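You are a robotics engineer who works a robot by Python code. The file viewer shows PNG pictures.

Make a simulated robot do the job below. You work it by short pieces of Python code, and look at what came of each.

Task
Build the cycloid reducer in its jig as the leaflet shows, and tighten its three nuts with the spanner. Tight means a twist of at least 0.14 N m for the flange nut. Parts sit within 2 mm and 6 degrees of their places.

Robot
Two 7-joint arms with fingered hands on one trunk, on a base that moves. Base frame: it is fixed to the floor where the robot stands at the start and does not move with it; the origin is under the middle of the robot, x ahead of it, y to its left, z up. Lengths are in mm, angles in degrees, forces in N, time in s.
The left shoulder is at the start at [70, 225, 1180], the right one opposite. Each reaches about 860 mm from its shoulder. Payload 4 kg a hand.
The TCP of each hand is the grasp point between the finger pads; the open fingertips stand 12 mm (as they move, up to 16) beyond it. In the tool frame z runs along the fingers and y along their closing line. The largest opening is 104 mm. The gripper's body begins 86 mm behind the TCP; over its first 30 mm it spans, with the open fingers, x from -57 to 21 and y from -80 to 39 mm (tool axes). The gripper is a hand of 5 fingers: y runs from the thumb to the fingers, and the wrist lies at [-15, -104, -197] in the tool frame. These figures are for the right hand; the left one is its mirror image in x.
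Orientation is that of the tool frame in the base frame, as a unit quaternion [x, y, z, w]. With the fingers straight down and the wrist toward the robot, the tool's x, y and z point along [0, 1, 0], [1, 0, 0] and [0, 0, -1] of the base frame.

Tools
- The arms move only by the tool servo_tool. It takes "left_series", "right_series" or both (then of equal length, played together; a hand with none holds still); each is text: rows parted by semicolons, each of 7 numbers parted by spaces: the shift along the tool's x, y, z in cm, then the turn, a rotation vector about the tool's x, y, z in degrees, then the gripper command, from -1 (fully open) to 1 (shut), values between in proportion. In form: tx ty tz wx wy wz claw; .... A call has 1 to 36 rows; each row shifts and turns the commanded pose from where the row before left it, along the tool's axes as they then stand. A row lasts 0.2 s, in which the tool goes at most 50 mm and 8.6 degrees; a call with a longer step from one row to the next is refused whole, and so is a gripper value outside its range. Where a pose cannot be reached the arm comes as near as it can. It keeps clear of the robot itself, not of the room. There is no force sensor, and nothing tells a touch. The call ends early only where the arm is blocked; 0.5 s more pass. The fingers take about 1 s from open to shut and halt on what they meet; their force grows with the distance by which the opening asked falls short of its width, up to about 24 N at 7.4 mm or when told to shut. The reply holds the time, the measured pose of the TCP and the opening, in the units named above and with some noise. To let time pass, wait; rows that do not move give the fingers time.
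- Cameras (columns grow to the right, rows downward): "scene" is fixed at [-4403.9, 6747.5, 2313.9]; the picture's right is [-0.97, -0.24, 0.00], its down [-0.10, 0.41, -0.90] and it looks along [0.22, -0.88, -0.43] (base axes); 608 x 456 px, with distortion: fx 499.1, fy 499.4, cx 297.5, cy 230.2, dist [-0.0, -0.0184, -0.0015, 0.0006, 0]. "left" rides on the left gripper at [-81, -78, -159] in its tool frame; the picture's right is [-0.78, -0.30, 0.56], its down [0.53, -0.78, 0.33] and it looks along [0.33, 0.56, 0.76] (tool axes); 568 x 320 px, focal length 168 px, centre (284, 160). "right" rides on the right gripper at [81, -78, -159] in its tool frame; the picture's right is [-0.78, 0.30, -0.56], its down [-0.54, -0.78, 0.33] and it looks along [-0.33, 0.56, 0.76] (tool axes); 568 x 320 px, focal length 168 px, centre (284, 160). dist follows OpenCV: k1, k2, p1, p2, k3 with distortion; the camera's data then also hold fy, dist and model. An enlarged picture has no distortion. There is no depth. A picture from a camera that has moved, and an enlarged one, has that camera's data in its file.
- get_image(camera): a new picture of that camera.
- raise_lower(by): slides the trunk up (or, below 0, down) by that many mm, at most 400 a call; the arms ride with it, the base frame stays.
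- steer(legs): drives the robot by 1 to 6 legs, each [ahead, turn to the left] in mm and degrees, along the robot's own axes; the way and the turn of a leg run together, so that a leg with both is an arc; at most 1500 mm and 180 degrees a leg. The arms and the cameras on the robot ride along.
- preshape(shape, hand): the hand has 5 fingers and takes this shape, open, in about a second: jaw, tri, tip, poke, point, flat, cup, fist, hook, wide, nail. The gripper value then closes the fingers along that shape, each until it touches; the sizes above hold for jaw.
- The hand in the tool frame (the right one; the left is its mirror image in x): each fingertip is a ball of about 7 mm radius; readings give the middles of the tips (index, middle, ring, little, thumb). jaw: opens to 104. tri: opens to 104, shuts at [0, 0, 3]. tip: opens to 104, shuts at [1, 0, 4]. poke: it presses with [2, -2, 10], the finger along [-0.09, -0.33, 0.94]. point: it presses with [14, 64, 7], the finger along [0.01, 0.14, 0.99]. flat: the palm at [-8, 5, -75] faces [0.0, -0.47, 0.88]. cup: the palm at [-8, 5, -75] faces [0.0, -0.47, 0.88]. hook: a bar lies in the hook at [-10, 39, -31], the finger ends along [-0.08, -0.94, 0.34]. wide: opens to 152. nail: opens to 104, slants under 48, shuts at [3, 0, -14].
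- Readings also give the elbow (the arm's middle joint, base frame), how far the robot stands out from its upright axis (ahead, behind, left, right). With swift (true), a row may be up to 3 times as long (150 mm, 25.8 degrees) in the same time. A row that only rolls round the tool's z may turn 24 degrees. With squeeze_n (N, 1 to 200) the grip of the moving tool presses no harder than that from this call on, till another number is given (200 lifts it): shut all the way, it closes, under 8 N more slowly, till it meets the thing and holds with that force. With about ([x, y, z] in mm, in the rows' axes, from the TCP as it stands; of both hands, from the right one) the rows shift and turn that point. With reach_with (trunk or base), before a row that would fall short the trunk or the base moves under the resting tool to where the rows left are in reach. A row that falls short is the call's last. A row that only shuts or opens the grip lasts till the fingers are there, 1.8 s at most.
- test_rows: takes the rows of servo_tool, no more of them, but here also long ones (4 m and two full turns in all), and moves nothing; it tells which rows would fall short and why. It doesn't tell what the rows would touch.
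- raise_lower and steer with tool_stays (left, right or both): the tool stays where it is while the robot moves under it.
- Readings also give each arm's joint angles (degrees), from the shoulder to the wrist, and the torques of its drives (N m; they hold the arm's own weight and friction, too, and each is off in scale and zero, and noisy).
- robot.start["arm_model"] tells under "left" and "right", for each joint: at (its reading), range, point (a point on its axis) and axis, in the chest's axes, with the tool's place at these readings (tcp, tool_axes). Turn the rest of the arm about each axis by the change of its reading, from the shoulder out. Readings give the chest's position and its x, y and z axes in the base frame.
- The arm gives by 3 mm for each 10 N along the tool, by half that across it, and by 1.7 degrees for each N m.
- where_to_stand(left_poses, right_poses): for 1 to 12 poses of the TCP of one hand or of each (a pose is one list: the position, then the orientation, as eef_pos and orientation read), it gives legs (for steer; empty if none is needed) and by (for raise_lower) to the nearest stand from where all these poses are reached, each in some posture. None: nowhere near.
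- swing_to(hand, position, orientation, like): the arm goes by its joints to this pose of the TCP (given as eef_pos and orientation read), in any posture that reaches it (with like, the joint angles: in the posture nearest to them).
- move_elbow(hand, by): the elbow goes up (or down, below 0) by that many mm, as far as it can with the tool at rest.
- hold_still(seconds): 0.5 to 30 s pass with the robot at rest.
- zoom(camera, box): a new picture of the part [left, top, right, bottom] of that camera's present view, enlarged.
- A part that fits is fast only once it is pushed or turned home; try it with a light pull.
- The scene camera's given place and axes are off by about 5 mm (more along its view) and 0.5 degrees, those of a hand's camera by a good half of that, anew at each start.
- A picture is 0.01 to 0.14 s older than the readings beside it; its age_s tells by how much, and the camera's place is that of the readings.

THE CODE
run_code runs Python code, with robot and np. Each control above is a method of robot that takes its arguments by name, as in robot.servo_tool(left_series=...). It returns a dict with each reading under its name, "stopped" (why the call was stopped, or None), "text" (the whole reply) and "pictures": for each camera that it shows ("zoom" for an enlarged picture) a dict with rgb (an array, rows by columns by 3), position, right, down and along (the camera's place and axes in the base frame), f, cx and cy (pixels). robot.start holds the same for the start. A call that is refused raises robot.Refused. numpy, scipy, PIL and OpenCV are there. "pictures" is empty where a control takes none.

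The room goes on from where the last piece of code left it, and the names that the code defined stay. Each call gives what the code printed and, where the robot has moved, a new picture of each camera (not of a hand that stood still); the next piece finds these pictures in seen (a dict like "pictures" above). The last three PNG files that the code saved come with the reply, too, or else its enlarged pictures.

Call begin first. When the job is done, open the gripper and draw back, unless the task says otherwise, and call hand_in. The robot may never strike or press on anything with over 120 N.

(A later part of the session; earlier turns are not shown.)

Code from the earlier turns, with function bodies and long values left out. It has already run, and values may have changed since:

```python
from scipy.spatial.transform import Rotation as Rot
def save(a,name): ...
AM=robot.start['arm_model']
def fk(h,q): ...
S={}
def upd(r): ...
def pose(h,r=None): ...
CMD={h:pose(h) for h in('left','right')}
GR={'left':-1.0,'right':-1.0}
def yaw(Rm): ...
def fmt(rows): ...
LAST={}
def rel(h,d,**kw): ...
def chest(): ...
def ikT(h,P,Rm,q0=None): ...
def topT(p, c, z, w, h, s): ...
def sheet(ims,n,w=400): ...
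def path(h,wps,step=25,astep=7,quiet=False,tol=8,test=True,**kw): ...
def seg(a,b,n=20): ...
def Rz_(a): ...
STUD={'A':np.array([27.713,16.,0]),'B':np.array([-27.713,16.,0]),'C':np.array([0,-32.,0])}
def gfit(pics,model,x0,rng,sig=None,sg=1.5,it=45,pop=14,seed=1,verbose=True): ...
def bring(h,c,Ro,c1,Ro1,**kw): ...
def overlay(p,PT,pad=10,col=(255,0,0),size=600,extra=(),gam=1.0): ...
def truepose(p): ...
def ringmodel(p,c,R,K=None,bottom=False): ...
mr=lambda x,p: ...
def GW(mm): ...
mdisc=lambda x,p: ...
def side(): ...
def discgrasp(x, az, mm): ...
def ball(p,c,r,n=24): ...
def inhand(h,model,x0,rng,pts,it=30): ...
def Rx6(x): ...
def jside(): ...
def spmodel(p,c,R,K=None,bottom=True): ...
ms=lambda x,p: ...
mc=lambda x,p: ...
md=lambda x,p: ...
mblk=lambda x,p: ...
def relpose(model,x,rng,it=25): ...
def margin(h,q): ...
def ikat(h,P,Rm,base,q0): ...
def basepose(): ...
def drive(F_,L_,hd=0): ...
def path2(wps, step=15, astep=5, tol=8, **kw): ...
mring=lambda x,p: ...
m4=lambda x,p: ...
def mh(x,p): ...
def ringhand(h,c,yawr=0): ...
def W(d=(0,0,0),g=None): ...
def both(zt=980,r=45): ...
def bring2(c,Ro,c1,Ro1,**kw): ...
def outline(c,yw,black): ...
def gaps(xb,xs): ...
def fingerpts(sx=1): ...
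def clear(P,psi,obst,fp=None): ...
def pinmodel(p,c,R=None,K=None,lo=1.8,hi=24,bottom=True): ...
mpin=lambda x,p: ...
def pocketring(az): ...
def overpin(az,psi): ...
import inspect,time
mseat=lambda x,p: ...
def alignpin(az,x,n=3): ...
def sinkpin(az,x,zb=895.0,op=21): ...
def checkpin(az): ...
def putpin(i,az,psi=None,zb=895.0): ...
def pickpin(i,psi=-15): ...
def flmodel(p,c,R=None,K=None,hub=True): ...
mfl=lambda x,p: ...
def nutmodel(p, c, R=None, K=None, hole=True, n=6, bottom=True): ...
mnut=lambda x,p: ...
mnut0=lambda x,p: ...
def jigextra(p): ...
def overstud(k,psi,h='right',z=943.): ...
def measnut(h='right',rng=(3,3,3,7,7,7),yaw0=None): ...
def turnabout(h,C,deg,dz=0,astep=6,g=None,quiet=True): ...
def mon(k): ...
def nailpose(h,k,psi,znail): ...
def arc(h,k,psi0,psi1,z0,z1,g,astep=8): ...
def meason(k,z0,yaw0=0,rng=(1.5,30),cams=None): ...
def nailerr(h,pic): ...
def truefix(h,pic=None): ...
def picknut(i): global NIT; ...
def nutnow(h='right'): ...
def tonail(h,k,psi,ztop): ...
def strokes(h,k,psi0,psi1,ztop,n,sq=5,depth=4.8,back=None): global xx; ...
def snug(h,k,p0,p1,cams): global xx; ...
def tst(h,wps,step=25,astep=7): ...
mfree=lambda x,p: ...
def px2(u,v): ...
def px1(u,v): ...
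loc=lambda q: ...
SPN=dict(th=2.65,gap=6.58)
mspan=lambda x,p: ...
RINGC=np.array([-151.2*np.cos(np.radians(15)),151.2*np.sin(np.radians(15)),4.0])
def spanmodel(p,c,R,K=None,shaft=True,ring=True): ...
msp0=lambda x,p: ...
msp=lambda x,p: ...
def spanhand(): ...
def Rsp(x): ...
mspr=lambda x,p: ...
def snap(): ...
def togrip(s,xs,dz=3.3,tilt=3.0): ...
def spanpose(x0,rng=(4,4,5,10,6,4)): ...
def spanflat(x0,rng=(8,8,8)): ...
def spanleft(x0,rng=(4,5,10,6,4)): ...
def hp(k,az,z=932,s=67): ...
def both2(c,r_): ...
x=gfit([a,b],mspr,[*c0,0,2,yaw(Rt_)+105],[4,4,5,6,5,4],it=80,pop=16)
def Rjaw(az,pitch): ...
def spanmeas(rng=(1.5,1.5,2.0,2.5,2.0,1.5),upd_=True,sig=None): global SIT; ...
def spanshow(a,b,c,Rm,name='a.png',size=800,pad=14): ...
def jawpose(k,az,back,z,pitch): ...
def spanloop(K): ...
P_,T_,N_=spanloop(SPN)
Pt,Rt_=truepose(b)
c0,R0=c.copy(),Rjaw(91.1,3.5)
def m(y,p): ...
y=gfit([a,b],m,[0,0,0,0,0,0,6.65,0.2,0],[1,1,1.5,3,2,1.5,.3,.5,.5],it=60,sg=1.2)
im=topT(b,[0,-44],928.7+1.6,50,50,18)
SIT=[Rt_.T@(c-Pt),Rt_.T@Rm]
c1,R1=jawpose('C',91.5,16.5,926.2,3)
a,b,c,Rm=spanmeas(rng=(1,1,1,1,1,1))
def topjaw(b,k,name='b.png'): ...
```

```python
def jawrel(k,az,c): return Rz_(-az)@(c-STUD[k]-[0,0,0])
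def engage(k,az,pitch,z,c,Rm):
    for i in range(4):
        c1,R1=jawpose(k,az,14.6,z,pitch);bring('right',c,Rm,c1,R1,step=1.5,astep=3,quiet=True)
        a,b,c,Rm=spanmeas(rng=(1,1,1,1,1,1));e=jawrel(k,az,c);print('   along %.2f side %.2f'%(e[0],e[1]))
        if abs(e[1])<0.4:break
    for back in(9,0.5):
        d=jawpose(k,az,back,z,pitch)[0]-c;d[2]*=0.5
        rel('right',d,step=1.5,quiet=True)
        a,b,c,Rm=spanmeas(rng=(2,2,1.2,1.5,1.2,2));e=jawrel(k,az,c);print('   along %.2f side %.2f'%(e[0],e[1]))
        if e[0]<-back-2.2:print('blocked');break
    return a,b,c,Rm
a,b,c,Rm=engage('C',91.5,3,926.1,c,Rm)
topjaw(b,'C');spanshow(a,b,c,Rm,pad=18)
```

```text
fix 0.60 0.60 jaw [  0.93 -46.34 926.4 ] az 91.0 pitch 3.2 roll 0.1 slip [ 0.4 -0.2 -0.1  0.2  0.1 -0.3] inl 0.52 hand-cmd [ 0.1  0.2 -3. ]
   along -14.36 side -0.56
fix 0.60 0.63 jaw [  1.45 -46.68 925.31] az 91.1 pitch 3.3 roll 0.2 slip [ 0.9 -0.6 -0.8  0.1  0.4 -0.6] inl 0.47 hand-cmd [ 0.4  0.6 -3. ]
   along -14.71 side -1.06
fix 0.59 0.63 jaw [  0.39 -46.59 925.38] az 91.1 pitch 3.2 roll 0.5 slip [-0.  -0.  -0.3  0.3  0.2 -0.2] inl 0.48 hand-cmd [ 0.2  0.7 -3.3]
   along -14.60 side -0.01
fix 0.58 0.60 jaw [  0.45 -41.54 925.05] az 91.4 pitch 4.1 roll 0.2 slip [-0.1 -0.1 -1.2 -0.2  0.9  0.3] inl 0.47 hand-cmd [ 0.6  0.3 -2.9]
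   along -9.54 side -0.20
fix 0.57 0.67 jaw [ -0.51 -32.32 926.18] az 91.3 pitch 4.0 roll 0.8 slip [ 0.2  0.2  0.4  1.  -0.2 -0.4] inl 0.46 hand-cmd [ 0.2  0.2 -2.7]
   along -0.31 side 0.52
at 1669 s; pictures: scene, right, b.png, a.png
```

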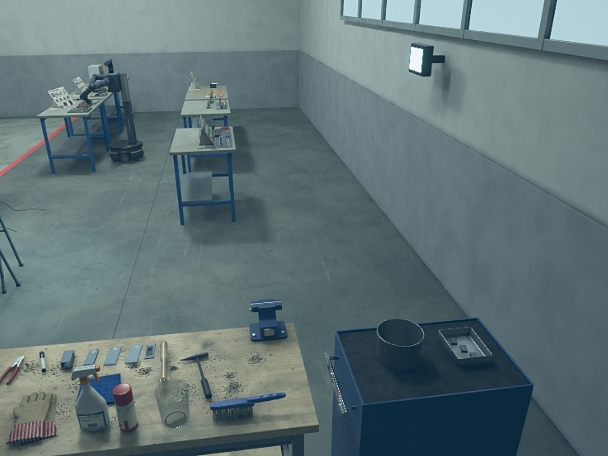

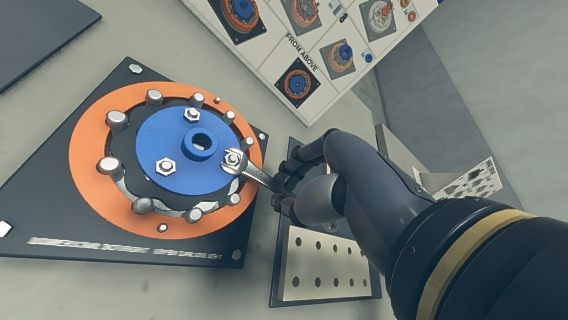

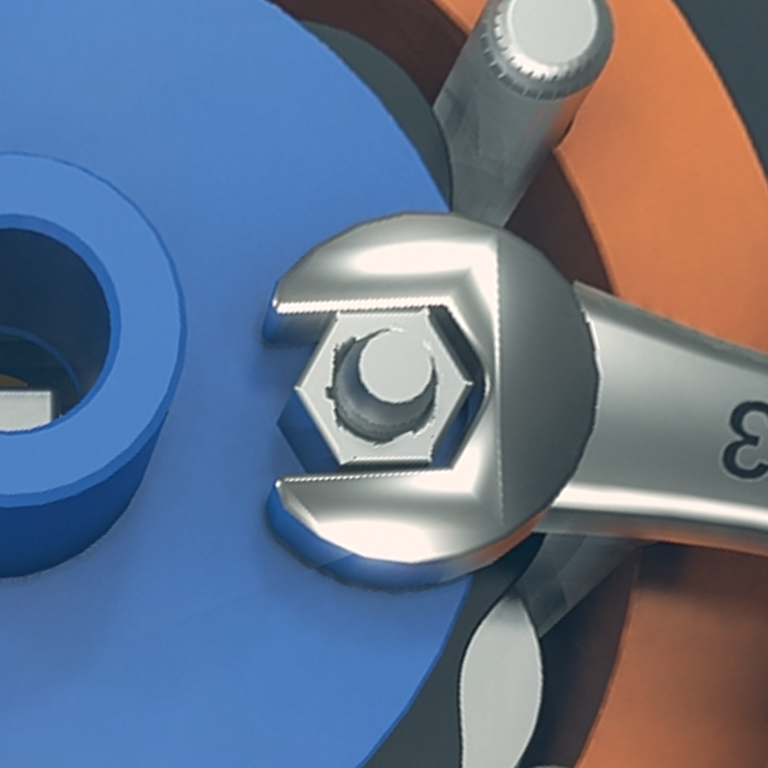

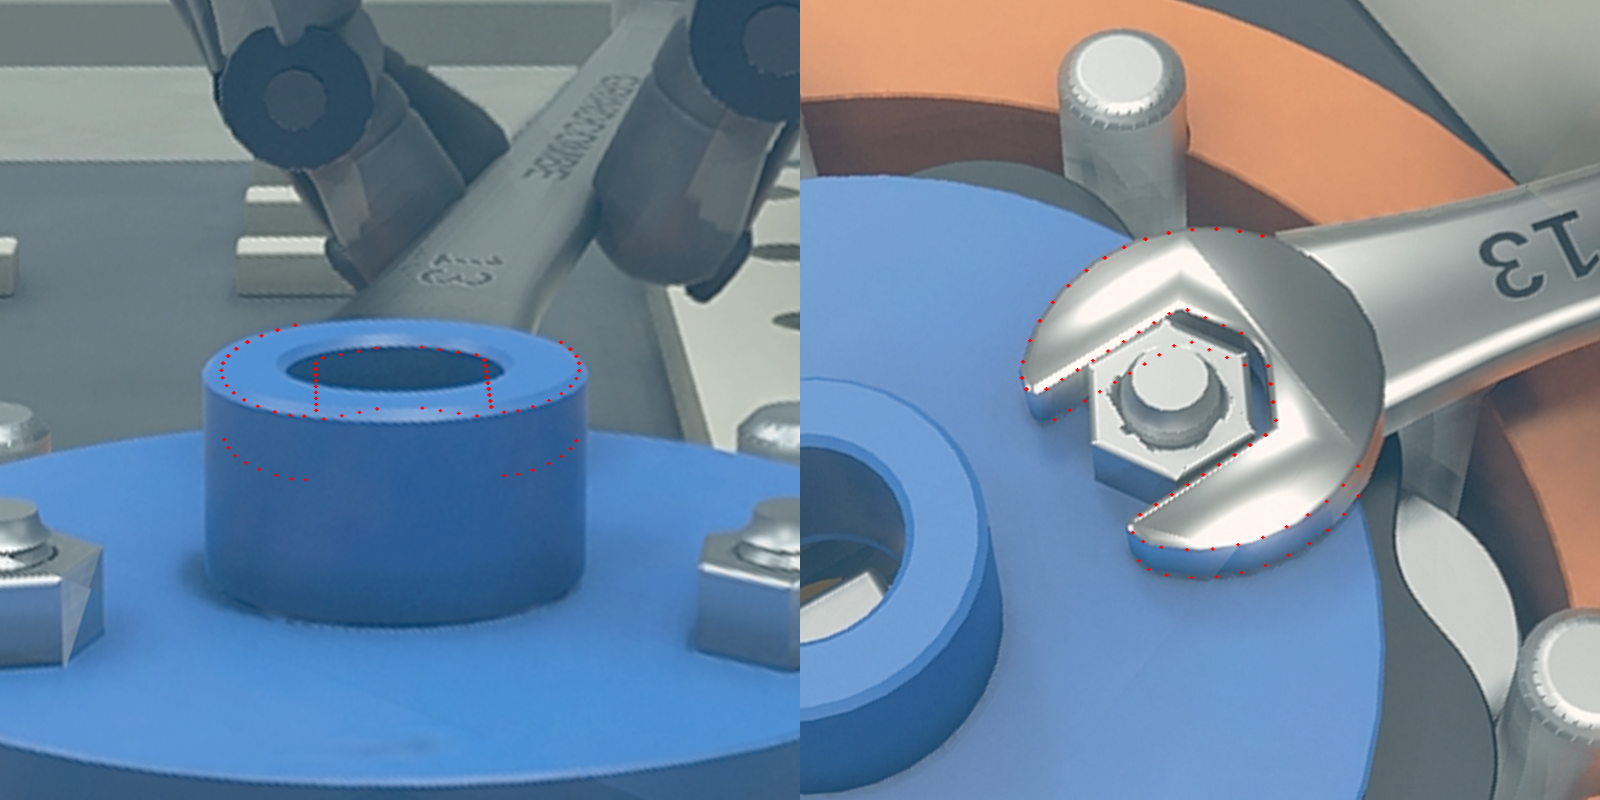

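```python
print([k for k in S.keys() if 'right' in k or 'chest' in k]);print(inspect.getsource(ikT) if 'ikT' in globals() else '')
def torques(n=6):
    T=[];Q=[]
    for i in range(n):
        upd(robot.get_image(camera='scene'));k=[k for k in S if k.startswith('right') and 'torq' in k][0];T.append(S[k]);Q.append(S['right_joint angles'])
    return np.mean(T,0),np.std(T,0),np.mean(Q,0)
def nutyaw(pics,k,y0,r=6):
    xn=gfit(pics,lambda x,p:nutmodel(p,[STUD[k][0],STUD[k][1],x[1]],Rz_(x[0]),hole=False,bottom=False)[:2] if False else tuple(v[:36] for v in nutmodel(p,[STUD[k][0],STUD[k][1],x[1]],Rz_(x[0]),hole=False,bottom=False)),[y0,928.65],[r,0.2],it=12,verbose=False,sg=1.0)
    return xn[0],LAST['inl']
LOG={}
def logstate(k,cmd,ny0):
    a,b,c,Rm=spanmeas(rng=(2,2,1.2,1.5,1.2,3));Pt=LAST['sp'][4];Rt_=LAST['sp'][5]
    ny,inl=nutyaw([b],k,ny0-3,8);az=Rot.from_matrix(Rm).as_euler('ZYX',degrees=True)[0]
    d=Pt-STUD[k];ha=np.degrees(np.arctan2(d[1],d[0]))%360;T,sd,Q=torques()
    ft=np.array(S['right_fingertips'])[[0,1,4],1]
    LOG.setdefault(k,[]).append(dict(cmd=cmd,ny=ny,az=az,ha=ha,T=T,Q=Q,Pt=Pt,Pc=CMD['right'][0].copy(),jit=SIT[0].copy(),ft=ft))
    print('  == cmd %.1f hand pos %.1f hand yaw %.1f spanner %.1f nut %.1f (%.2f)'%(cmd,ha,yaw(Rt_),az,ny,inl),'jaw in tool',SIT[0].round(1),'ft',ft,'T',T.round(2))
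    return a,b,c,Rm,ny
a,b,c,Rm,ny=logstate('C',0,34)
Cc=STUD['C']+CMD['right'][0]-LAST['sp'][4];tot=0
for i in range(2):
    turnabout('right',Cc,-7,astep=1.5);tot-=7
    a,b,c,Rm,ny=logstate('C',tot,ny)
print(torques()[1])
topjaw(b,'C')
```

```text
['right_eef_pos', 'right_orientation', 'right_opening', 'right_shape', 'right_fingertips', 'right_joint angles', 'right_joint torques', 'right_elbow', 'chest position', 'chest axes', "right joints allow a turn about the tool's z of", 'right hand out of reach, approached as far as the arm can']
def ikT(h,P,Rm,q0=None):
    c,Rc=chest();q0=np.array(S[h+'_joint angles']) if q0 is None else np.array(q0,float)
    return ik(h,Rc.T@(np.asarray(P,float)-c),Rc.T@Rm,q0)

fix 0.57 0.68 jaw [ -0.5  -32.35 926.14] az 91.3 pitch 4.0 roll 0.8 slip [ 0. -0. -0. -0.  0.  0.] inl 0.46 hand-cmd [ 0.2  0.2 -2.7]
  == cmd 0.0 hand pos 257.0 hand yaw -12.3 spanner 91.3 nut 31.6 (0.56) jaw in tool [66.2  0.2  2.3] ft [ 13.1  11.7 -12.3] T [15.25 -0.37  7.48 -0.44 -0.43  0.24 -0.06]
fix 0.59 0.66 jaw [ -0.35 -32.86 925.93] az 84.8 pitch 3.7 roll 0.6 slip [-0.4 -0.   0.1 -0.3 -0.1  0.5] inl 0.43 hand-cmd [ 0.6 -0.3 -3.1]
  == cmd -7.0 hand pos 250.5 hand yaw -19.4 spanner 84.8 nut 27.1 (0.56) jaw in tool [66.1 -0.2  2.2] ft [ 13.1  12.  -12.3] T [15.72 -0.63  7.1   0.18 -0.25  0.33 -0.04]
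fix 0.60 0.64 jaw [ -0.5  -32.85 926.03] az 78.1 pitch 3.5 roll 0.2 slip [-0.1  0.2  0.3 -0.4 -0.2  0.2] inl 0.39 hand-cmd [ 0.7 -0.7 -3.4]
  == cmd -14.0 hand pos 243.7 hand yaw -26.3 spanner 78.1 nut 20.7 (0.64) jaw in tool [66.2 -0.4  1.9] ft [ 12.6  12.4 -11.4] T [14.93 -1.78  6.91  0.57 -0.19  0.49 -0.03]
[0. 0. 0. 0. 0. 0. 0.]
at 1672 s; pictures: scene, right, b.png
```

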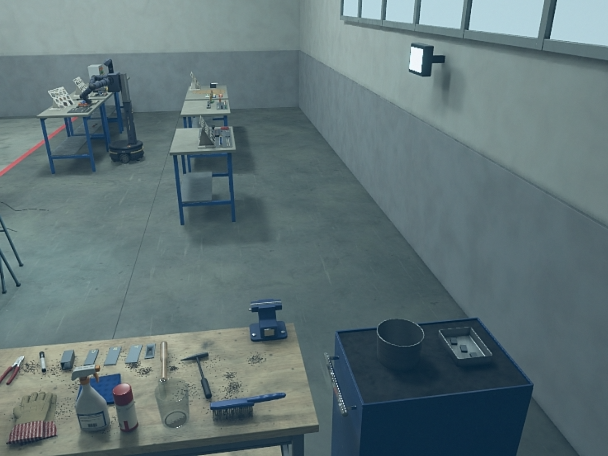

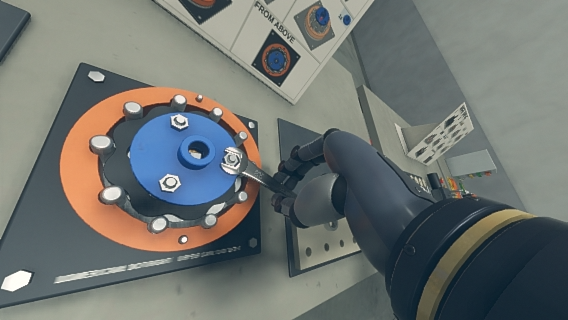

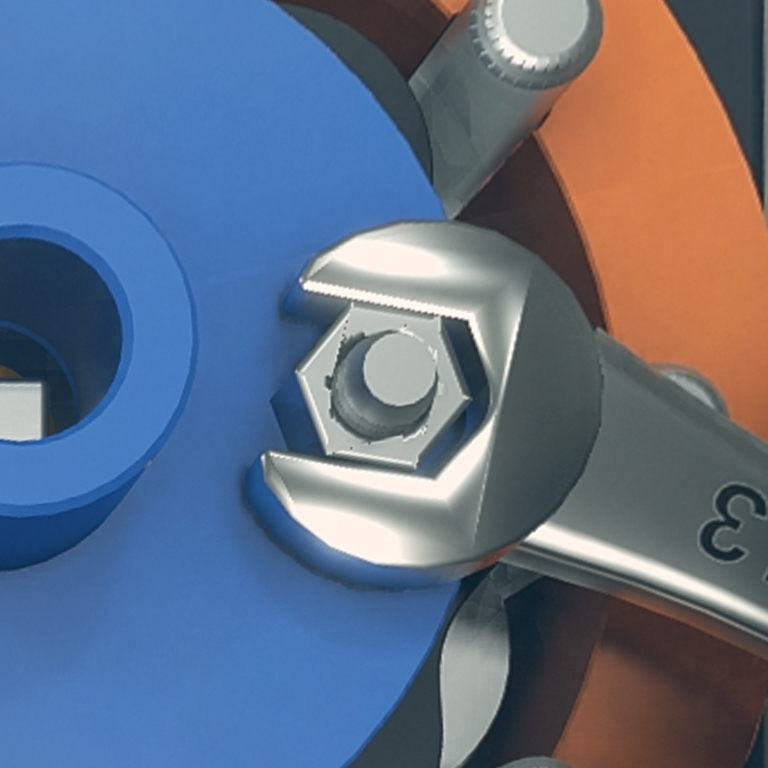

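```python
def torques(n=1):
    return np.array(S['right_joint torques']),None,np.array(S['right_joint angles'])
az0=91.3
for i in range(4):
    turnabout('right',Cc,-5,astep=1.25);tot-=5
    a,b,c,Rm,ny=logstate('C',tot,ny);lag=LOG['C'][-1]['az']-(az0+tot);print('   lag %.1f'%lag)
    if lag>2.5:break
topjaw(b,'C')
```

```text
fix 0.60 0.68 jaw [ -0.59 -32.52 926.31] az 73.3 pitch 2.9 roll -0.8 slip [-0.7  0.4  0.9 -0.9 -0.6  0.4] inl 0.39 hand-cmd [ 1.2 -0.8 -4.1]
  == cmd -19.0 hand pos 239.2 hand yaw -31.5 spanner 73.3 nut 15.5 (0.69) jaw in tool [66.1 -1.2  0.9] ft [ 12.6  12.4 -12.4] T [14.97 -1.65  7.56  0.18 -0.19  0.32 -0.01]
   lag 1.0
fix 0.60 0.68 jaw [ -0.76 -32.74 926.2 ] az 68.0 pitch 3.0 roll -0.6 slip [-0.  -0.2 -0.2  0.2  0.1 -0.2] inl 0.43 hand-cmd [ 1.  -0.9 -4. ]
  == cmd -24.0 hand pos 234.1 hand yaw -36.5 spanner 68.0 nut 10.6 (0.72) jaw in tool [65.9 -1.1  1.1] ft [ 12.6  12.4 -12.4] T [15.04 -1.84  7.4   0.31 -0.18  0.39  0.03]
   lag 0.7
fix 0.57 0.68 jaw [ -0.81 -32.49 926.31] az 63.6 pitch 2.9 roll -0.7 slip [ 0.1  0.7  0.2 -0.3 -0.2  0.6] inl 0.44 hand-cmd [ 0.9 -1.5 -4. ]
  == cmd -29.0 hand pos 229.4 hand yaw -41.5 spanner 63.6 nut 5.8 (0.72) jaw in tool [66.5 -1.5  0.8] ft [ 12.6  12.4 -12.4] T [14.9  -1.21  6.82 -0.24  0.05  0.67 -0.12]
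   lag 1.3
fix 0.59 0.66 jaw [ -0.86 -32.4  926.42] az 58.9 pitch 2.3 roll -0.9 slip [-0.2  0.1  0.6 -0.2 -0.5  0.3] inl 0.44 hand-cmd [ 0.9 -1.7 -4.5]
  == cmd -34.0 hand pos 224.6 hand yaw -46.5 spanner 58.9 nut 1.4 (0.72) jaw in tool [66.4 -1.7  0.3] ft [ 12.6  12.4 -11.3] T [15.93 -1.84  7.2   0.    0.18  0.56 -0.07]
   lag 1.6
at 1677 s; pictures: scene, right, b.png
```

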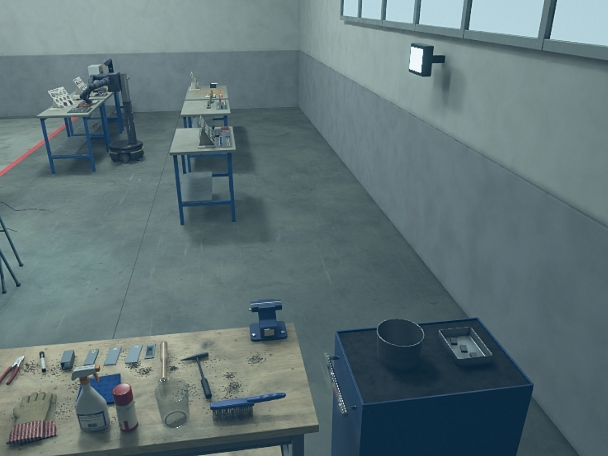

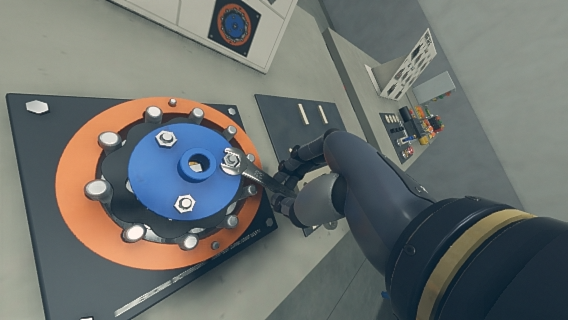

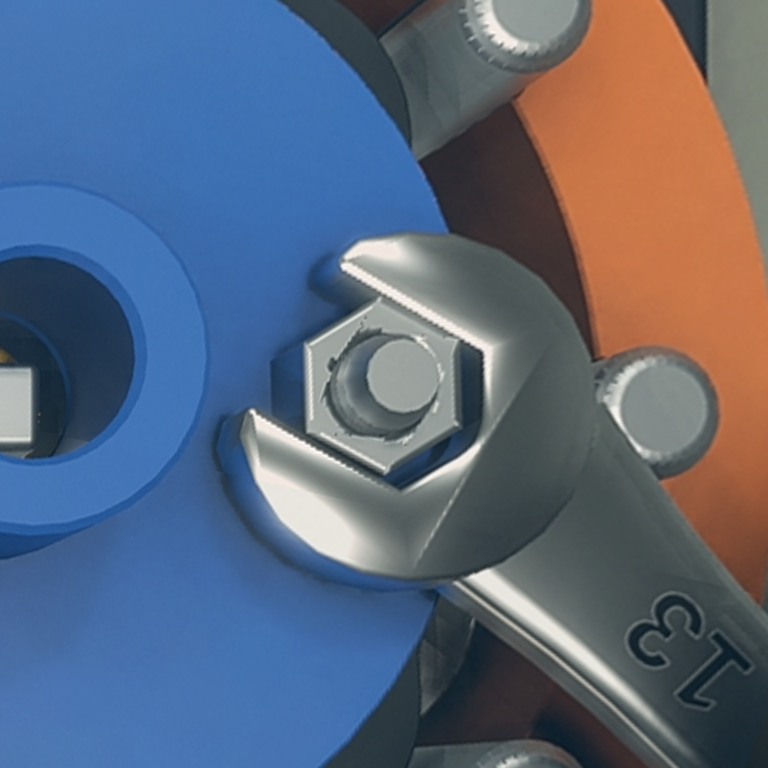

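```python
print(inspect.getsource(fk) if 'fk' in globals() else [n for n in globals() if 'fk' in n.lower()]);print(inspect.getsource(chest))
def sampleT(n=8):
    T=[];Q=[]
    for i in range(n):
        upd(robot.servo_tool(right_series=fmt([[0,0,0,0,0,0,GR['right']]]))) if False else upd(robot.hold_still(seconds=0.5))
        T.append(S['right_joint torques']);Q.append(S['right_joint angles'])
    return np.array(T),np.mean(Q,0)
T1,Q1=sampleT(6);print(T1.mean(0),T1.std(0));print(T1)
```

```text
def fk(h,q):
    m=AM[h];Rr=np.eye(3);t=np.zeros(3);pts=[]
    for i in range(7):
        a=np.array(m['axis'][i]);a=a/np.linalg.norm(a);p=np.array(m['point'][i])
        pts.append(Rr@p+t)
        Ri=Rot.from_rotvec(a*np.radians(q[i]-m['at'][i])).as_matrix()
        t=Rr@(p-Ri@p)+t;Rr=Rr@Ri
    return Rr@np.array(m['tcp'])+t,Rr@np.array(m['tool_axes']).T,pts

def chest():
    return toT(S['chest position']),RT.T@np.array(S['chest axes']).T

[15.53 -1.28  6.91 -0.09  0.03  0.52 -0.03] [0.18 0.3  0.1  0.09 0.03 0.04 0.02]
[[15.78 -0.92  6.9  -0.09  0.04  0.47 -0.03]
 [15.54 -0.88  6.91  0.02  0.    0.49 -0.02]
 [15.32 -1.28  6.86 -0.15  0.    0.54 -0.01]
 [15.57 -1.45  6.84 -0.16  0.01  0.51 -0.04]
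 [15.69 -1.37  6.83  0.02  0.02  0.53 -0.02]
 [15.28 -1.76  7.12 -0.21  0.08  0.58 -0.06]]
at 1680 s; pictures: scene
```

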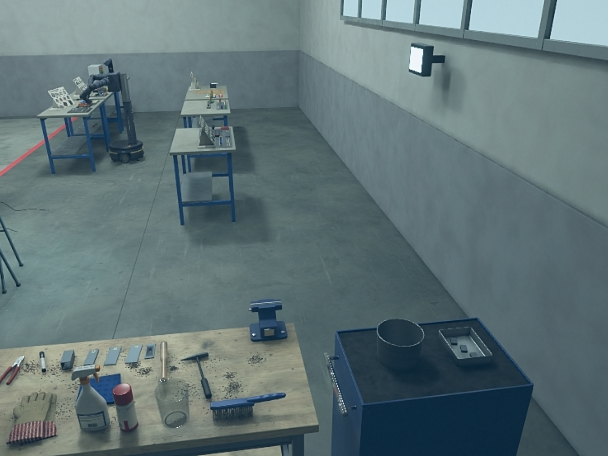

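```python
def jac(h,q):
    m=AM[h];Rr=np.eye(3);t=np.zeros(3);ax=[];pts=[]
    for i in range(7):
        a_=np.array(m['axis'][i]);a_=a_/np.linalg.norm(a_);p=np.array(m['point'][i]);pts.append(Rr@p+t);ax.append(Rr@a_)
        Ri=Rot.from_rotvec(a_*np.radians(q[i]-m['at'][i])).as_matrix();t=Rr@(p-Ri@p)+t;Rr=Rr@Ri
    c_,Rc=chest();tcp=Rr@np.array(m['tcp'])+t
    return np.array([np.r_[Rc@np.cross(a_,(tcp-p)/1000),Rc@a_] for a_,p in zip(ax,pts)]).T   # 6x7
SIG=np.array([.3,.3,.15,.15,.05,.05,.03])
def twist(dT,Q,k,verbose=True):
    J=jac('right',Q);r=(pose('right')[0]-STUD[k]-[0,0,926])/1000
    # wrench on the spanner at the TCP = force at the nut (3) + twist about z (1)
    B=np.zeros((6,4))
    for i in range(3):e=np.eye(3)[i];B[:3,i]=e;B[3:,i]=np.cross(-r,e)
    B[5,3]=-1
    A=J.T@B;W=A/SIG[:,None];s,*_=np.linalg.lstsq(W,dT/SIG,rcond=None);cov=np.linalg.inv(W.T@W)
    t=np.cross([0,0,-1.],r);t/=np.linalg.norm(t);a1_=J.T@np.r_[t,0,0,0]/SIG;f=(a1_@(dT/SIG))/(a1_@a1_)
    if verbose:print('  force',s[:3].round(2),'twist %.3f +-%.3f'%(s[3],np.sqrt(cov[3,3])),'| pure push %.2f N = %.3f Nm'%(f,f*np.linalg.norm(r[:2])),'res',(dT-A@s).round(2))
    return s[3],f*np.linalg.norm(r[:2])
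turnabout('right',Cc,4.0,astep=1.0);Tb,Qb=sampleT(4)
a,b,c,Rm,ny=logstate('C',tot+4,ny+3)
turnabout('right',Cc,-1.0,astep=0.5);T0,Q0=sampleT(4);tot+=3
a,b,c,Rm,ny=logstate('C',tot,ny+3)
print(T1.mean(0),Tb.mean(0),T0.mean(0))
twist(T1.mean(0)-Tb.mean(0),Q1,'C');twist(T1.mean(0)-T0.mean(0),Q1,'C')
topjaw(b,'C')
```

```text
fix 0.59 0.68 jaw [ -0.64 -32.39 926.22] az 62.1 pitch 3.4 roll -1.0 slip [ 0.3 -0.4 -0.8 -0.2  1.  -0.8] inl 0.43 hand-cmd [ 1.  -1.2 -3.9]
  == cmd -30.0 hand pos 228.3 hand yaw -42.4 spanner 62.1 nut 2.5 (0.72) jaw in tool [66.3 -1.2  1.1] ft [ 12.6  11.9 -12. ] T [15.93 -0.92  6.67 -0.5  -0.23  0.65 -0.01]
fix 0.59 0.67 jaw [ -1.16 -32.64 926.26] az 61.5 pitch 2.8 roll -0.8 slip [-0.   0.3  0.6  0.3 -0.6  0.2] inl 0.44 hand-cmd [ 0.6 -1.9 -4.4]
  == cmd -31.0 hand pos 227.4 hand yaw -43.3 spanner 61.5 nut 2.5 (0.67) jaw in tool [66.5 -1.4  0.5] ft [ 12.6  11.9 -12. ] T [15.85 -0.72  6.66 -0.53 -0.23  0.68  0.05]
[15.53 -1.28  6.91 -0.09  0.03  0.52 -0.03] [15.78 -0.99  6.72 -0.41 -0.23  0.66 -0.01] [15.9  -0.81  6.68 -0.65 -0.23  0.66  0.01]
  force [-1.18  0.63  0.07] twist 0.114 +-0.042 | pure push 1.28 N = 0.087 Nm res [ 0.11  0.13  0.06 -0.09  0.02 -0.01 -0.01]
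  force [-1.55  0.67  0.41] twist 0.097 +-0.042 | pure push 1.50 N = 0.103 Nm res [-0.05  0.05  0.02  0.   -0.    0.   -0.  ]
at 1686 s; pictures: scene, right, b.png
```

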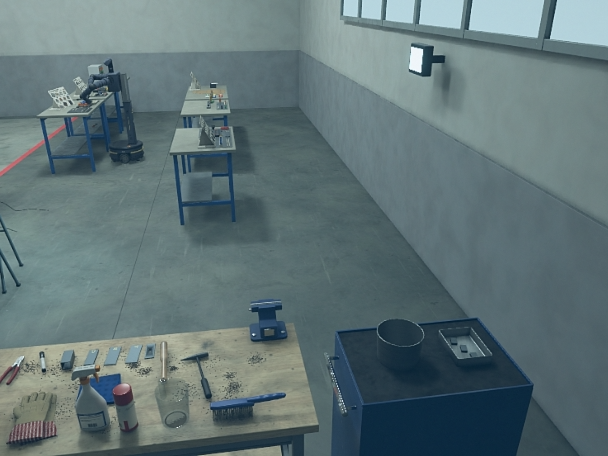

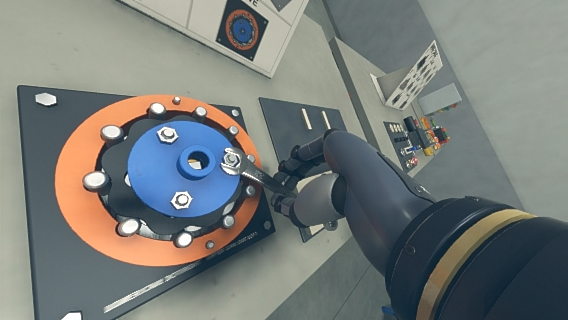

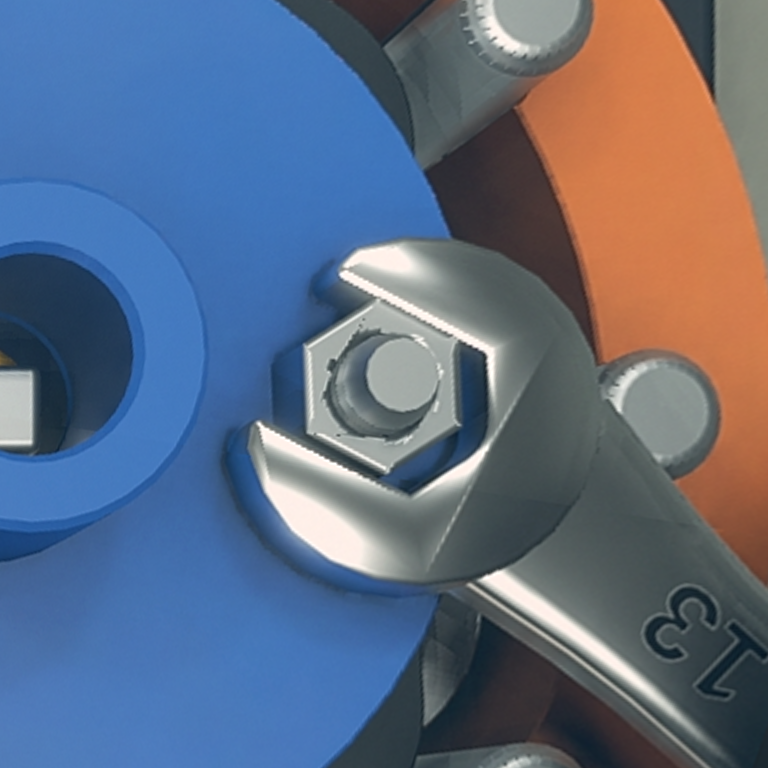

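```python
def recentre(k,z=926.2,back=0.3):
    a,b,c,Rm,Pt,Rt_=LAST['sp'];az=Rot.from_matrix(Rm).as_euler('ZYX',degrees=True)[0]
    e=jawrel(k,az,c);d=Rz_(az)@[(-back-e[0])*0.8,-e[1]*0.5,0]+[0,0,(z-c[2])*0.7]
    Cc=STUD[k]+CMD['right'][0]-Pt
    return Cc,d
def pull(k,deg,ny,n=2):
    Cc,d=recentre(k);P,Rm=CMD['right'];N=int(np.ceil(deg/1.25));w=[]
    for i in range(1,N+1):
        Rz=Rz_(-deg*i/N);w.append((Cc+Rz@(P+d*min(1,i/3)-Cc),Rz@Rm,1))
    path('right',w,quiet=True);Tp=np.array(S['right_joint torques']);T1,Q1=sampleT(n)
    a,b,c,Rm_=spanmeas(rng=(2,2,1.2,1.5,1.2,3));ny1,inl=nutyaw([b],k,ny-deg+4,10);az1=Rot.from_matrix(Rm_).as_euler('ZYX',degrees=True)[0]
    turnabout('right',Cc,3.5,astep=1.2);T0,Q0=sampleT(3);T0=np.vstack([T0,[S['right_joint torques']]])
    a,b2,c,Rm_=spanmeas(rng=(2,2,1.2,1.5,1.2,3));ny2,inl2=nutyaw([b2],k,ny1+1,4);az2=Rot.from_matrix(Rm_).as_euler('ZYX',degrees=True)[0]
    print('== nut %s: %.1f -> loaded %.1f, free %.1f (inl %.2f); spanner-nut loaded %.1f free %.1f'%(k,ny,ny1,ny2,inl2,(az1-ny1+30)%60-30,(az2-ny2+30)%60-30))
    tp=twist(Tp-T0.mean(0),Q1,k);tr=twist(T1.mean(0)-T0.mean(0),Q1,k)
    LOG.setdefault(k+'pull',[]).append((ny2,tp,tr));return b,b2,ny2
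b,b2,ny=pull('C',18,2.5)
topjaw(b,'C')
```

```text
fix 0.60 0.64 jaw [ -0.74 -32.12 926.36] az 44.7 pitch 3.0 roll 0.5 slip [-0.8  0.7 -0.2  1.4  0.4  1.3] inl 0.43 hand-cmd [ 1.2 -2.6 -4.4]
fix 0.59 0.67 jaw [ -0.08 -31.68 926.55] az 47.2 pitch 2.5 roll -1.0 slip [ 0.3  0.   0.4 -1.5 -0.6 -0.6] inl 0.49 hand-cmd [ 1.3 -1.7 -4.5]
== nut C: 2.5 -> loaded -13.2, free -12.8 (inl 0.61); spanner-nut loaded -2.1 free 0.0
  force [-1.44  1.6   0.77] twist 0.231 +-0.042 | pure push 1.81 N = 0.122 Nm res [ 0.23  0.09  0.23 -0.43  0.06  0.   -0.03]
  force [-0.84  1.31 -0.28] twist 0.128 +-0.042 | pure push 1.66 N = 0.111 Nm res [ 0.04  0.28  0.09 -0.08  0.02 -0.01 -0.01]
at 1693 s; pictures: scene, right, b.png
```

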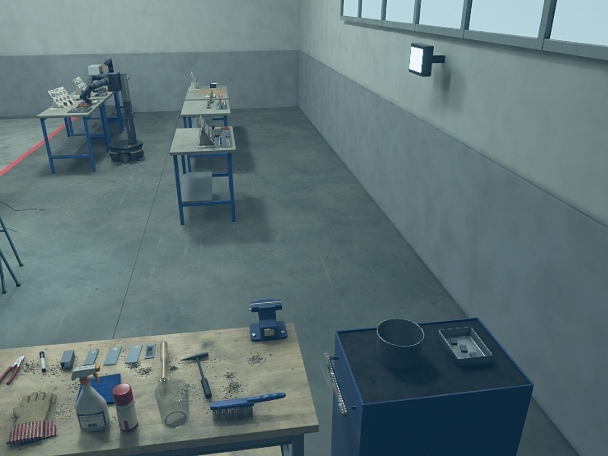

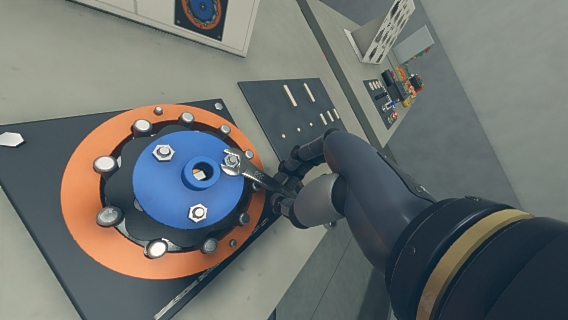

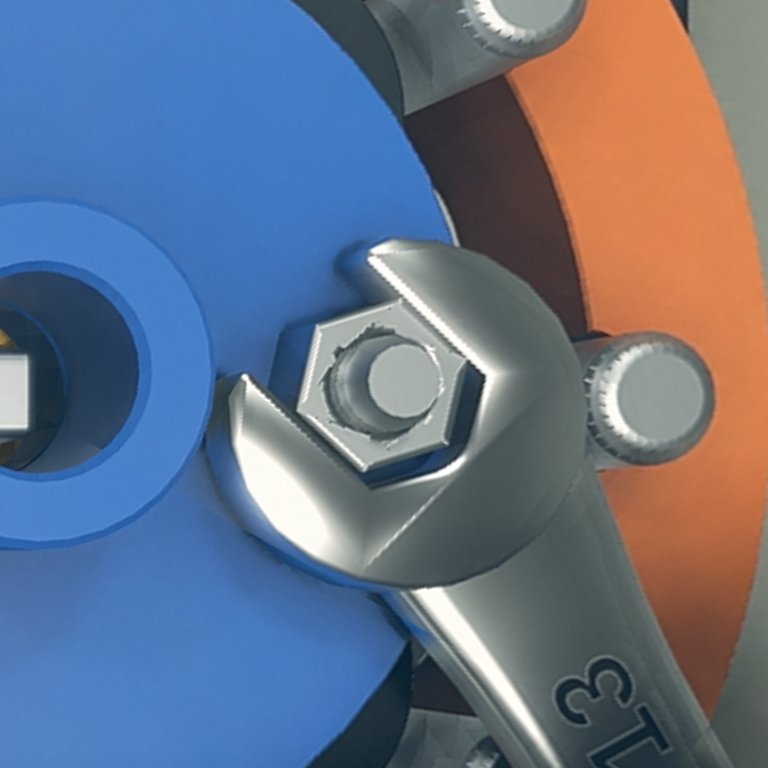

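```python
def jawaz(Rm): return Rot.from_matrix(Rm).as_euler('ZYX',degrees=True)[0]
def disengage(k,ny,back=18,z=926.4):
    a,b,c,Rm,Pt,Rt_=LAST['sp'];az=jawaz(Rm);azn=az-((az-ny+30)%60-30)
    Cc=STUD[k]+CMD['right'][0]-Pt
    if abs(azn-az)>0.8:turnabout('right',Cc,azn-az,astep=1.2)
    e=jawrel(k,azn,c)
    rel('right',Rz_(azn)@[-back-e[0],0,0]+[0,0,(z-c[2])*0.5],step=2,quiet=True)
    a,b,c,Rm=spanmeas(rng=(2,2,1.5,1.5,1.5,3));print('   off: along %.1f side %.1f'%tuple(jawrel(k,azn,c)[:2]))
    assert jawrel(k,azn,c)[0]<-back+2
    return azn
def swingback(k,deg,pitch=3,z=926.4):
    a,b,c,Rm,Pt,Rt_=LAST['sp'];Cc=STUD[k]+CMD['right'][0]-Pt
    turnabout('right',Cc,deg,dz=z+0.8-c[2],astep=5)
    return spanmeas(rng=(2,2,1.5,1.5,1.5,2))
azn=disengage('C',ny)
a,b,c,Rm=swingback('C',60)
ny,inl=nutyaw([b],'C',ny,4);print(ny,inl)
azn=jawaz(Rm)-((jawaz(Rm)-ny+30)%60-30);print(azn)
a,b,c,Rm=engage('C',azn,3,926.2,c,Rm)
topjaw(b,'C')
```

```text
fix 0.57 0.63 jaw [-11.58 -46.18 925.83] az 45.9 pitch 2.4 roll 0.6 slip [ 0.9 -1.3 -0.6  1.6 -0.1 -1.3] inl 0.61 hand-cmd [ 1.3 -1.6 -4.5]
   off: along -18.3 side -1.1
fix 0.58 0.66 jaw [  6.28 -51.42 927.24] az 106.8 pitch 3.0 roll 0.3 slip [-0.8 -0.6 -0.6 -0.1  0.5  0.8] inl 0.51 hand-cmd [ 1.9 -3.3 -3.8]
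-11.85474204002859 0.5833333333333334
108.14525795997142
fix 0.58 0.65 jaw [  4.11 -45.45 925.17] az 107.8 pitch 3.2 roll 0.2 slip [ 0.2  0.1 -0.3 -0.3  0.2 -0.1] inl 0.52 hand-cmd [ 1.2 -2.9 -4.5]
   along -14.06 side 0.28
fix 0.59 0.68 jaw [  2.93 -40.64 925.64] az 108.2 pitch 2.9 roll 0.6 slip [-0.5  0.   0.4  0.5 -0.3  0.4] inl 0.51 hand-cmd [ 1.8 -3.  -4.8]
   along -9.13 side -0.09
fix 0.60 0.67 jaw [  0.75 -32.64 927.3 ] az 107.8 pitch 1.2 roll 0.9 slip [ 1.  -0.1  0.9  0.2 -1.6 -0.3] inl 0.44 hand-cmd [ 1.4 -3.1 -4.4]
   along -0.84 side -0.51
at 1702 s; pictures: scene, right, b.png
```

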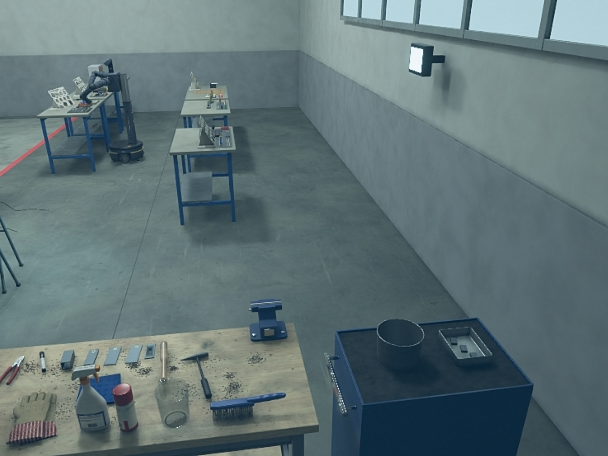

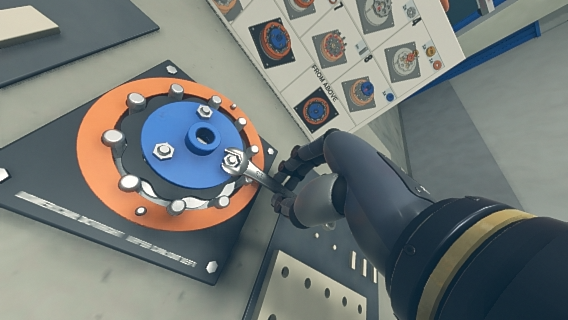

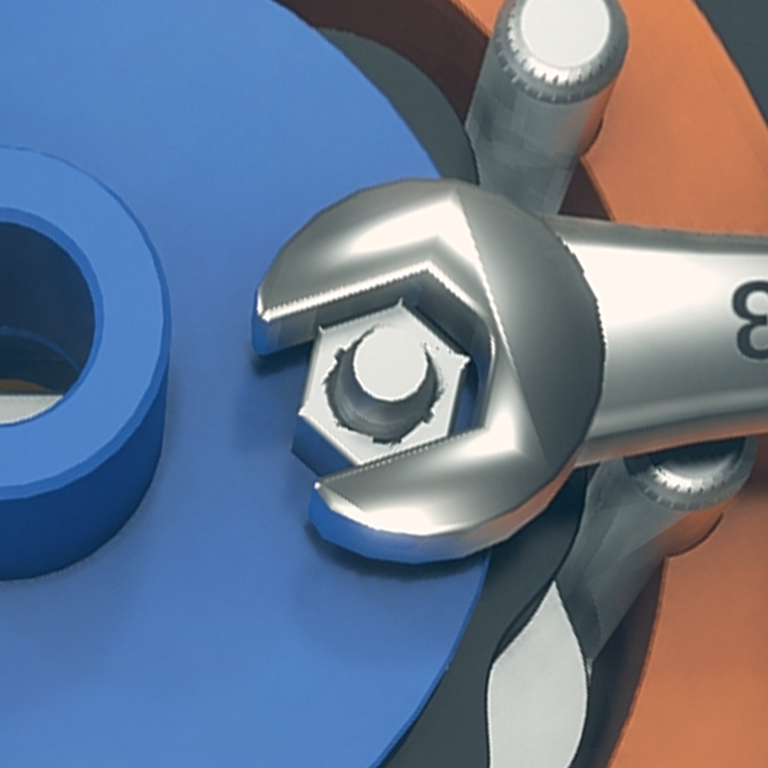

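```python
Cc,d=recentre('C',z=925.6);rel('right',d,step=1,quiet=True)
a,b,c,Rm=spanmeas(rng=(2,2,1.5,1.5,1.5,2));topjaw(b,'C','a.png')
assert c[2]<927.2
b,b2,ny=pull('C',32,ny)
topjaw(b,'C')
```

```text
fix 0.60 0.68 jaw [  0.72 -32.19 927.22] az 107.6 pitch -0.2 roll 0.7 slip [ 0.3 -0.1  1.6 -0.2 -1.4 -0.2] inl 0.46 hand-cmd [ 1.4 -2.9 -4.8]
Traceback (most recent call last):
  File "code192", line 3, in <module>
    assert c[2]<927.2
           ^^^^^^^^^^
AssertionError
at 1703 s; pictures: scene, a.png
```

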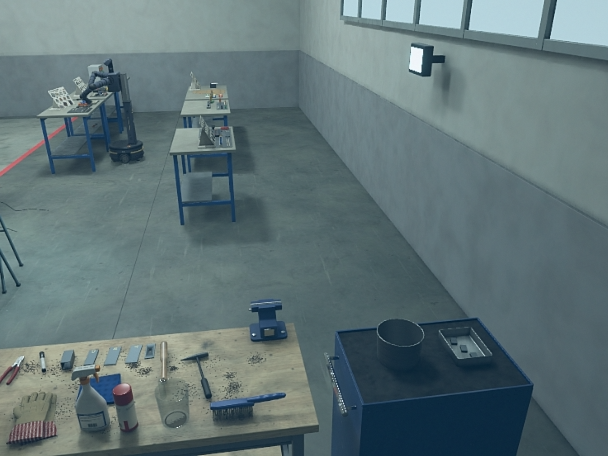

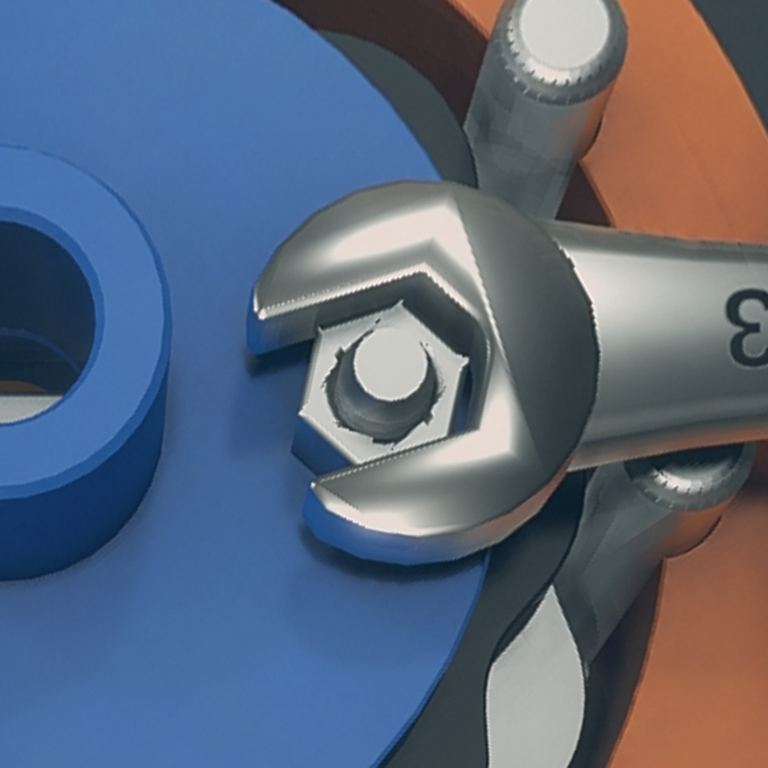

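```python
def pull(k,deg,ny,n=2,z=None):
    Cc,d=recentre(k,z=LAST['sp'][2][2] if z is None else z);P,Rm=CMD['right'];N=int(np.ceil(deg/1.5));w=[]
    for i in range(1,N+1):
        Rz=Rz_(-deg*i/N);w.append((Cc+Rz@(P+d*min(1,i/3)-Cc),Rz@Rm,1))
    path('right',w,quiet=True);Tp=np.array(S['right_joint torques']);T1,Q1=sampleT(n)
    a,b,c,Rm_=spanmeas(rng=(2,2,1.5,2,1.5,3));ny1,inl=nutyaw([b],k,ny-deg+4,10);az1=jawaz(Rm_)
    Cc=STUD[k]+CMD['right'][0]-LAST['sp'][4]
    turnabout('right',Cc,3.5,astep=1.2);T00=S['right_joint torques'];T0,Q0=sampleT(2);T0=np.vstack([T0,[T00]])
    a,b2,c,Rm_=spanmeas(rng=(2,2,1.5,2,1.5,3));ny2,inl2=nutyaw([b2],k,ny1+1,4);az2=jawaz(Rm_)
    print('== nut %s: %.1f -> loaded %.1f, free %.1f (inl %.2f); spanner-nut loaded %.1f free %.1f'%(k,ny,ny1,ny2,inl2,(az1-ny1+30)%60-30,(az2-ny2+30)%60-30))
    tp=twist(Tp-T0.mean(0),Q1,k);tr=twist(T1.mean(0)-T0.mean(0),Q1,k)
    LOG.setdefault(k+'pull',[]).append((ny2,tp,tr));return b,b2,ny2
rel('right',Rz_(108)@[0,0.8,0.3],step=1,quiet=True)
a,b,c,Rm=spanmeas(rng=(2,2,1.5,1.5,1.5,2))
b,b2,ny=pull('C',32,ny)
topjaw(b,'C')
```

```text
fix 0.57 0.71 jaw [  0.75 -32.19 927.2 ] az 106.7 pitch 0.0 roll 0.7 slip [ 0.9 -0.  -0.2 -0.   0.2 -0.9] inl 0.46 hand-cmd [ 1.3 -2.6 -4.9]
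fix 0.61 0.69 jaw [  0.12 -32.12 928.1 ] az 75.7 pitch 1.8 roll -1.7 slip [-0.2  1.  -0.9 -1.9  1.9  0.8] inl 0.42 hand-cmd [ 1.5 -3.4 -3.4]
fix 0.60 0.67 jaw [  0.64 -32.85 926.63] az 78.2 pitch 2.4 roll -1.0 slip [ 1.  -1.4 -1.5  0.7  0.5 -0.9] inl 0.44 hand-cmd [ 1.  -2.7 -3.3]
== nut C: -11.9 -> loaded -39.1, free -36.8 (inl 0.33); spanner-nut loaded -5.2 free -5.0
  force [-3.94 -0.38  0.14] twist 0.305 +-0.040 | pure push 3.33 N = 0.220 Nm res [-0.3  -0.9   0.19 -0.25  0.03  0.05 -0.02]
  force [-4.18 -0.56  0.58] twist 0.203 +-0.040 | pure push 3.39 N = 0.223 Nm res [-0.15 -0.58  0.   -0.03 -0.01  0.03  0.  ]
at 1711 s; pictures: scene, right, b.png
```

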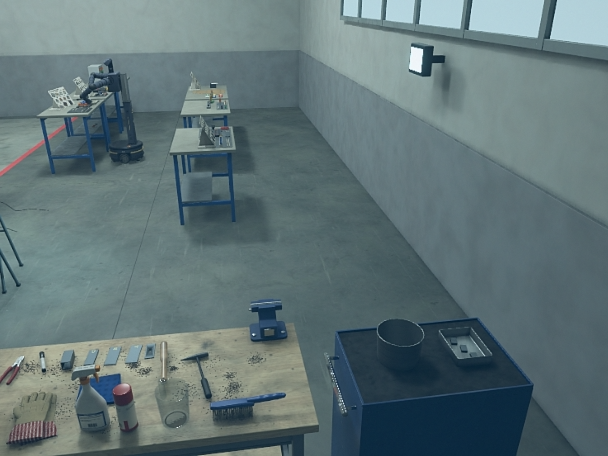

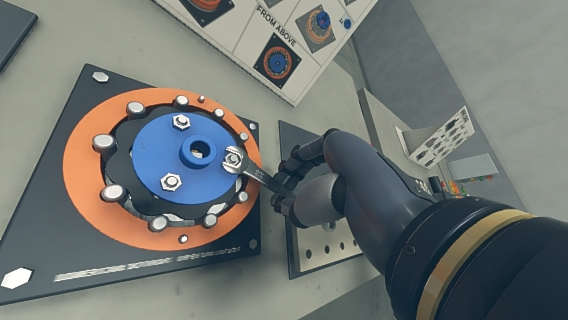

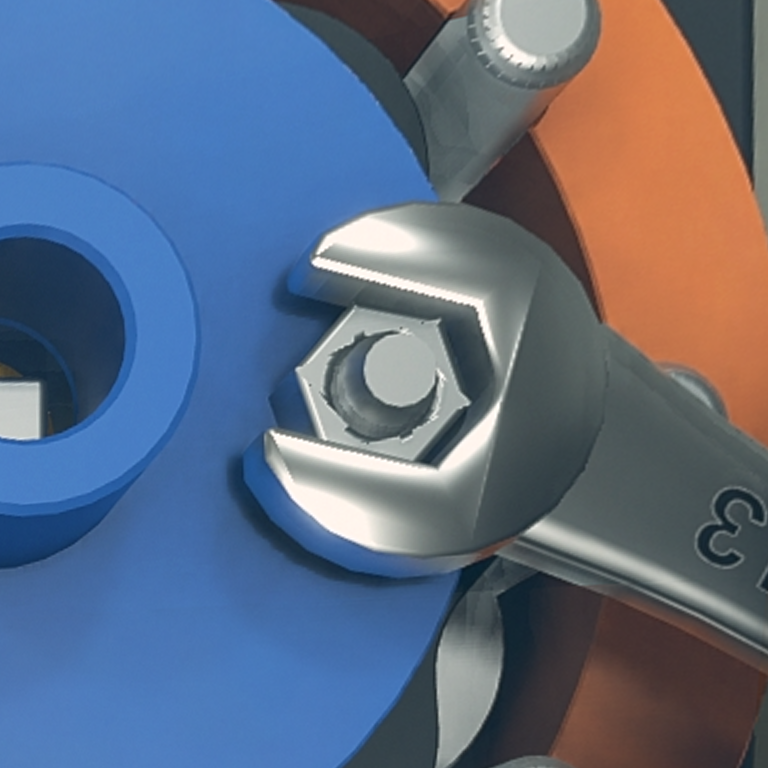

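```python
a,b,c,Rm,Pt,Rt_=LAST['sp'];az=jawaz(Rm);print(az)
rel('right',Rz_(az)@[-19,0,0],step=2,quiet=True)
rel('right',[0,0,14],step=5,quiet=True)
a,b,c,Rm=spanmeas(rng=(3,3,5,4,5,3))
a,b,c,Rm=spanmeas(rng=(1,1,1,1.5,1.5,1))
def nutfull(pics,k,y0,r=10):
    xn=gfit(pics,mon(k),[928.55,y0],[0.5,r],it=18,verbose=False);print('nut',k,xn.round(2),'inl %.2f'%LAST['inl']);return xn
xn=nutfull([b],'C',-39);print(SIT[0])
spanshow(a,b,c,Rm,pad=25)
```

```text
78.23314040089873
fix 0.59 0.62 jaw [ -4.64 -49.58 941.58] az 78.8 pitch 1.5 roll 0.3 slip [-1.1  1.2  1.6  1.3 -0.9  0.6] inl 0.61 hand-cmd [ 0.6 -2.  -4. ]
fix 0.59 0.63 jaw [ -4.66 -49.59 941.58] az 78.9 pitch 1.5 roll 0.2 slip [-0. -0. -0. -0.  0.  0.] inl 0.61 hand-cmd [ 0.6 -2.  -4. ]
nut C [928.61 -39.06] inl 0.76
[66.22 -0.24 -0.02]
at 1714 s; pictures: scene, right, a.png
```

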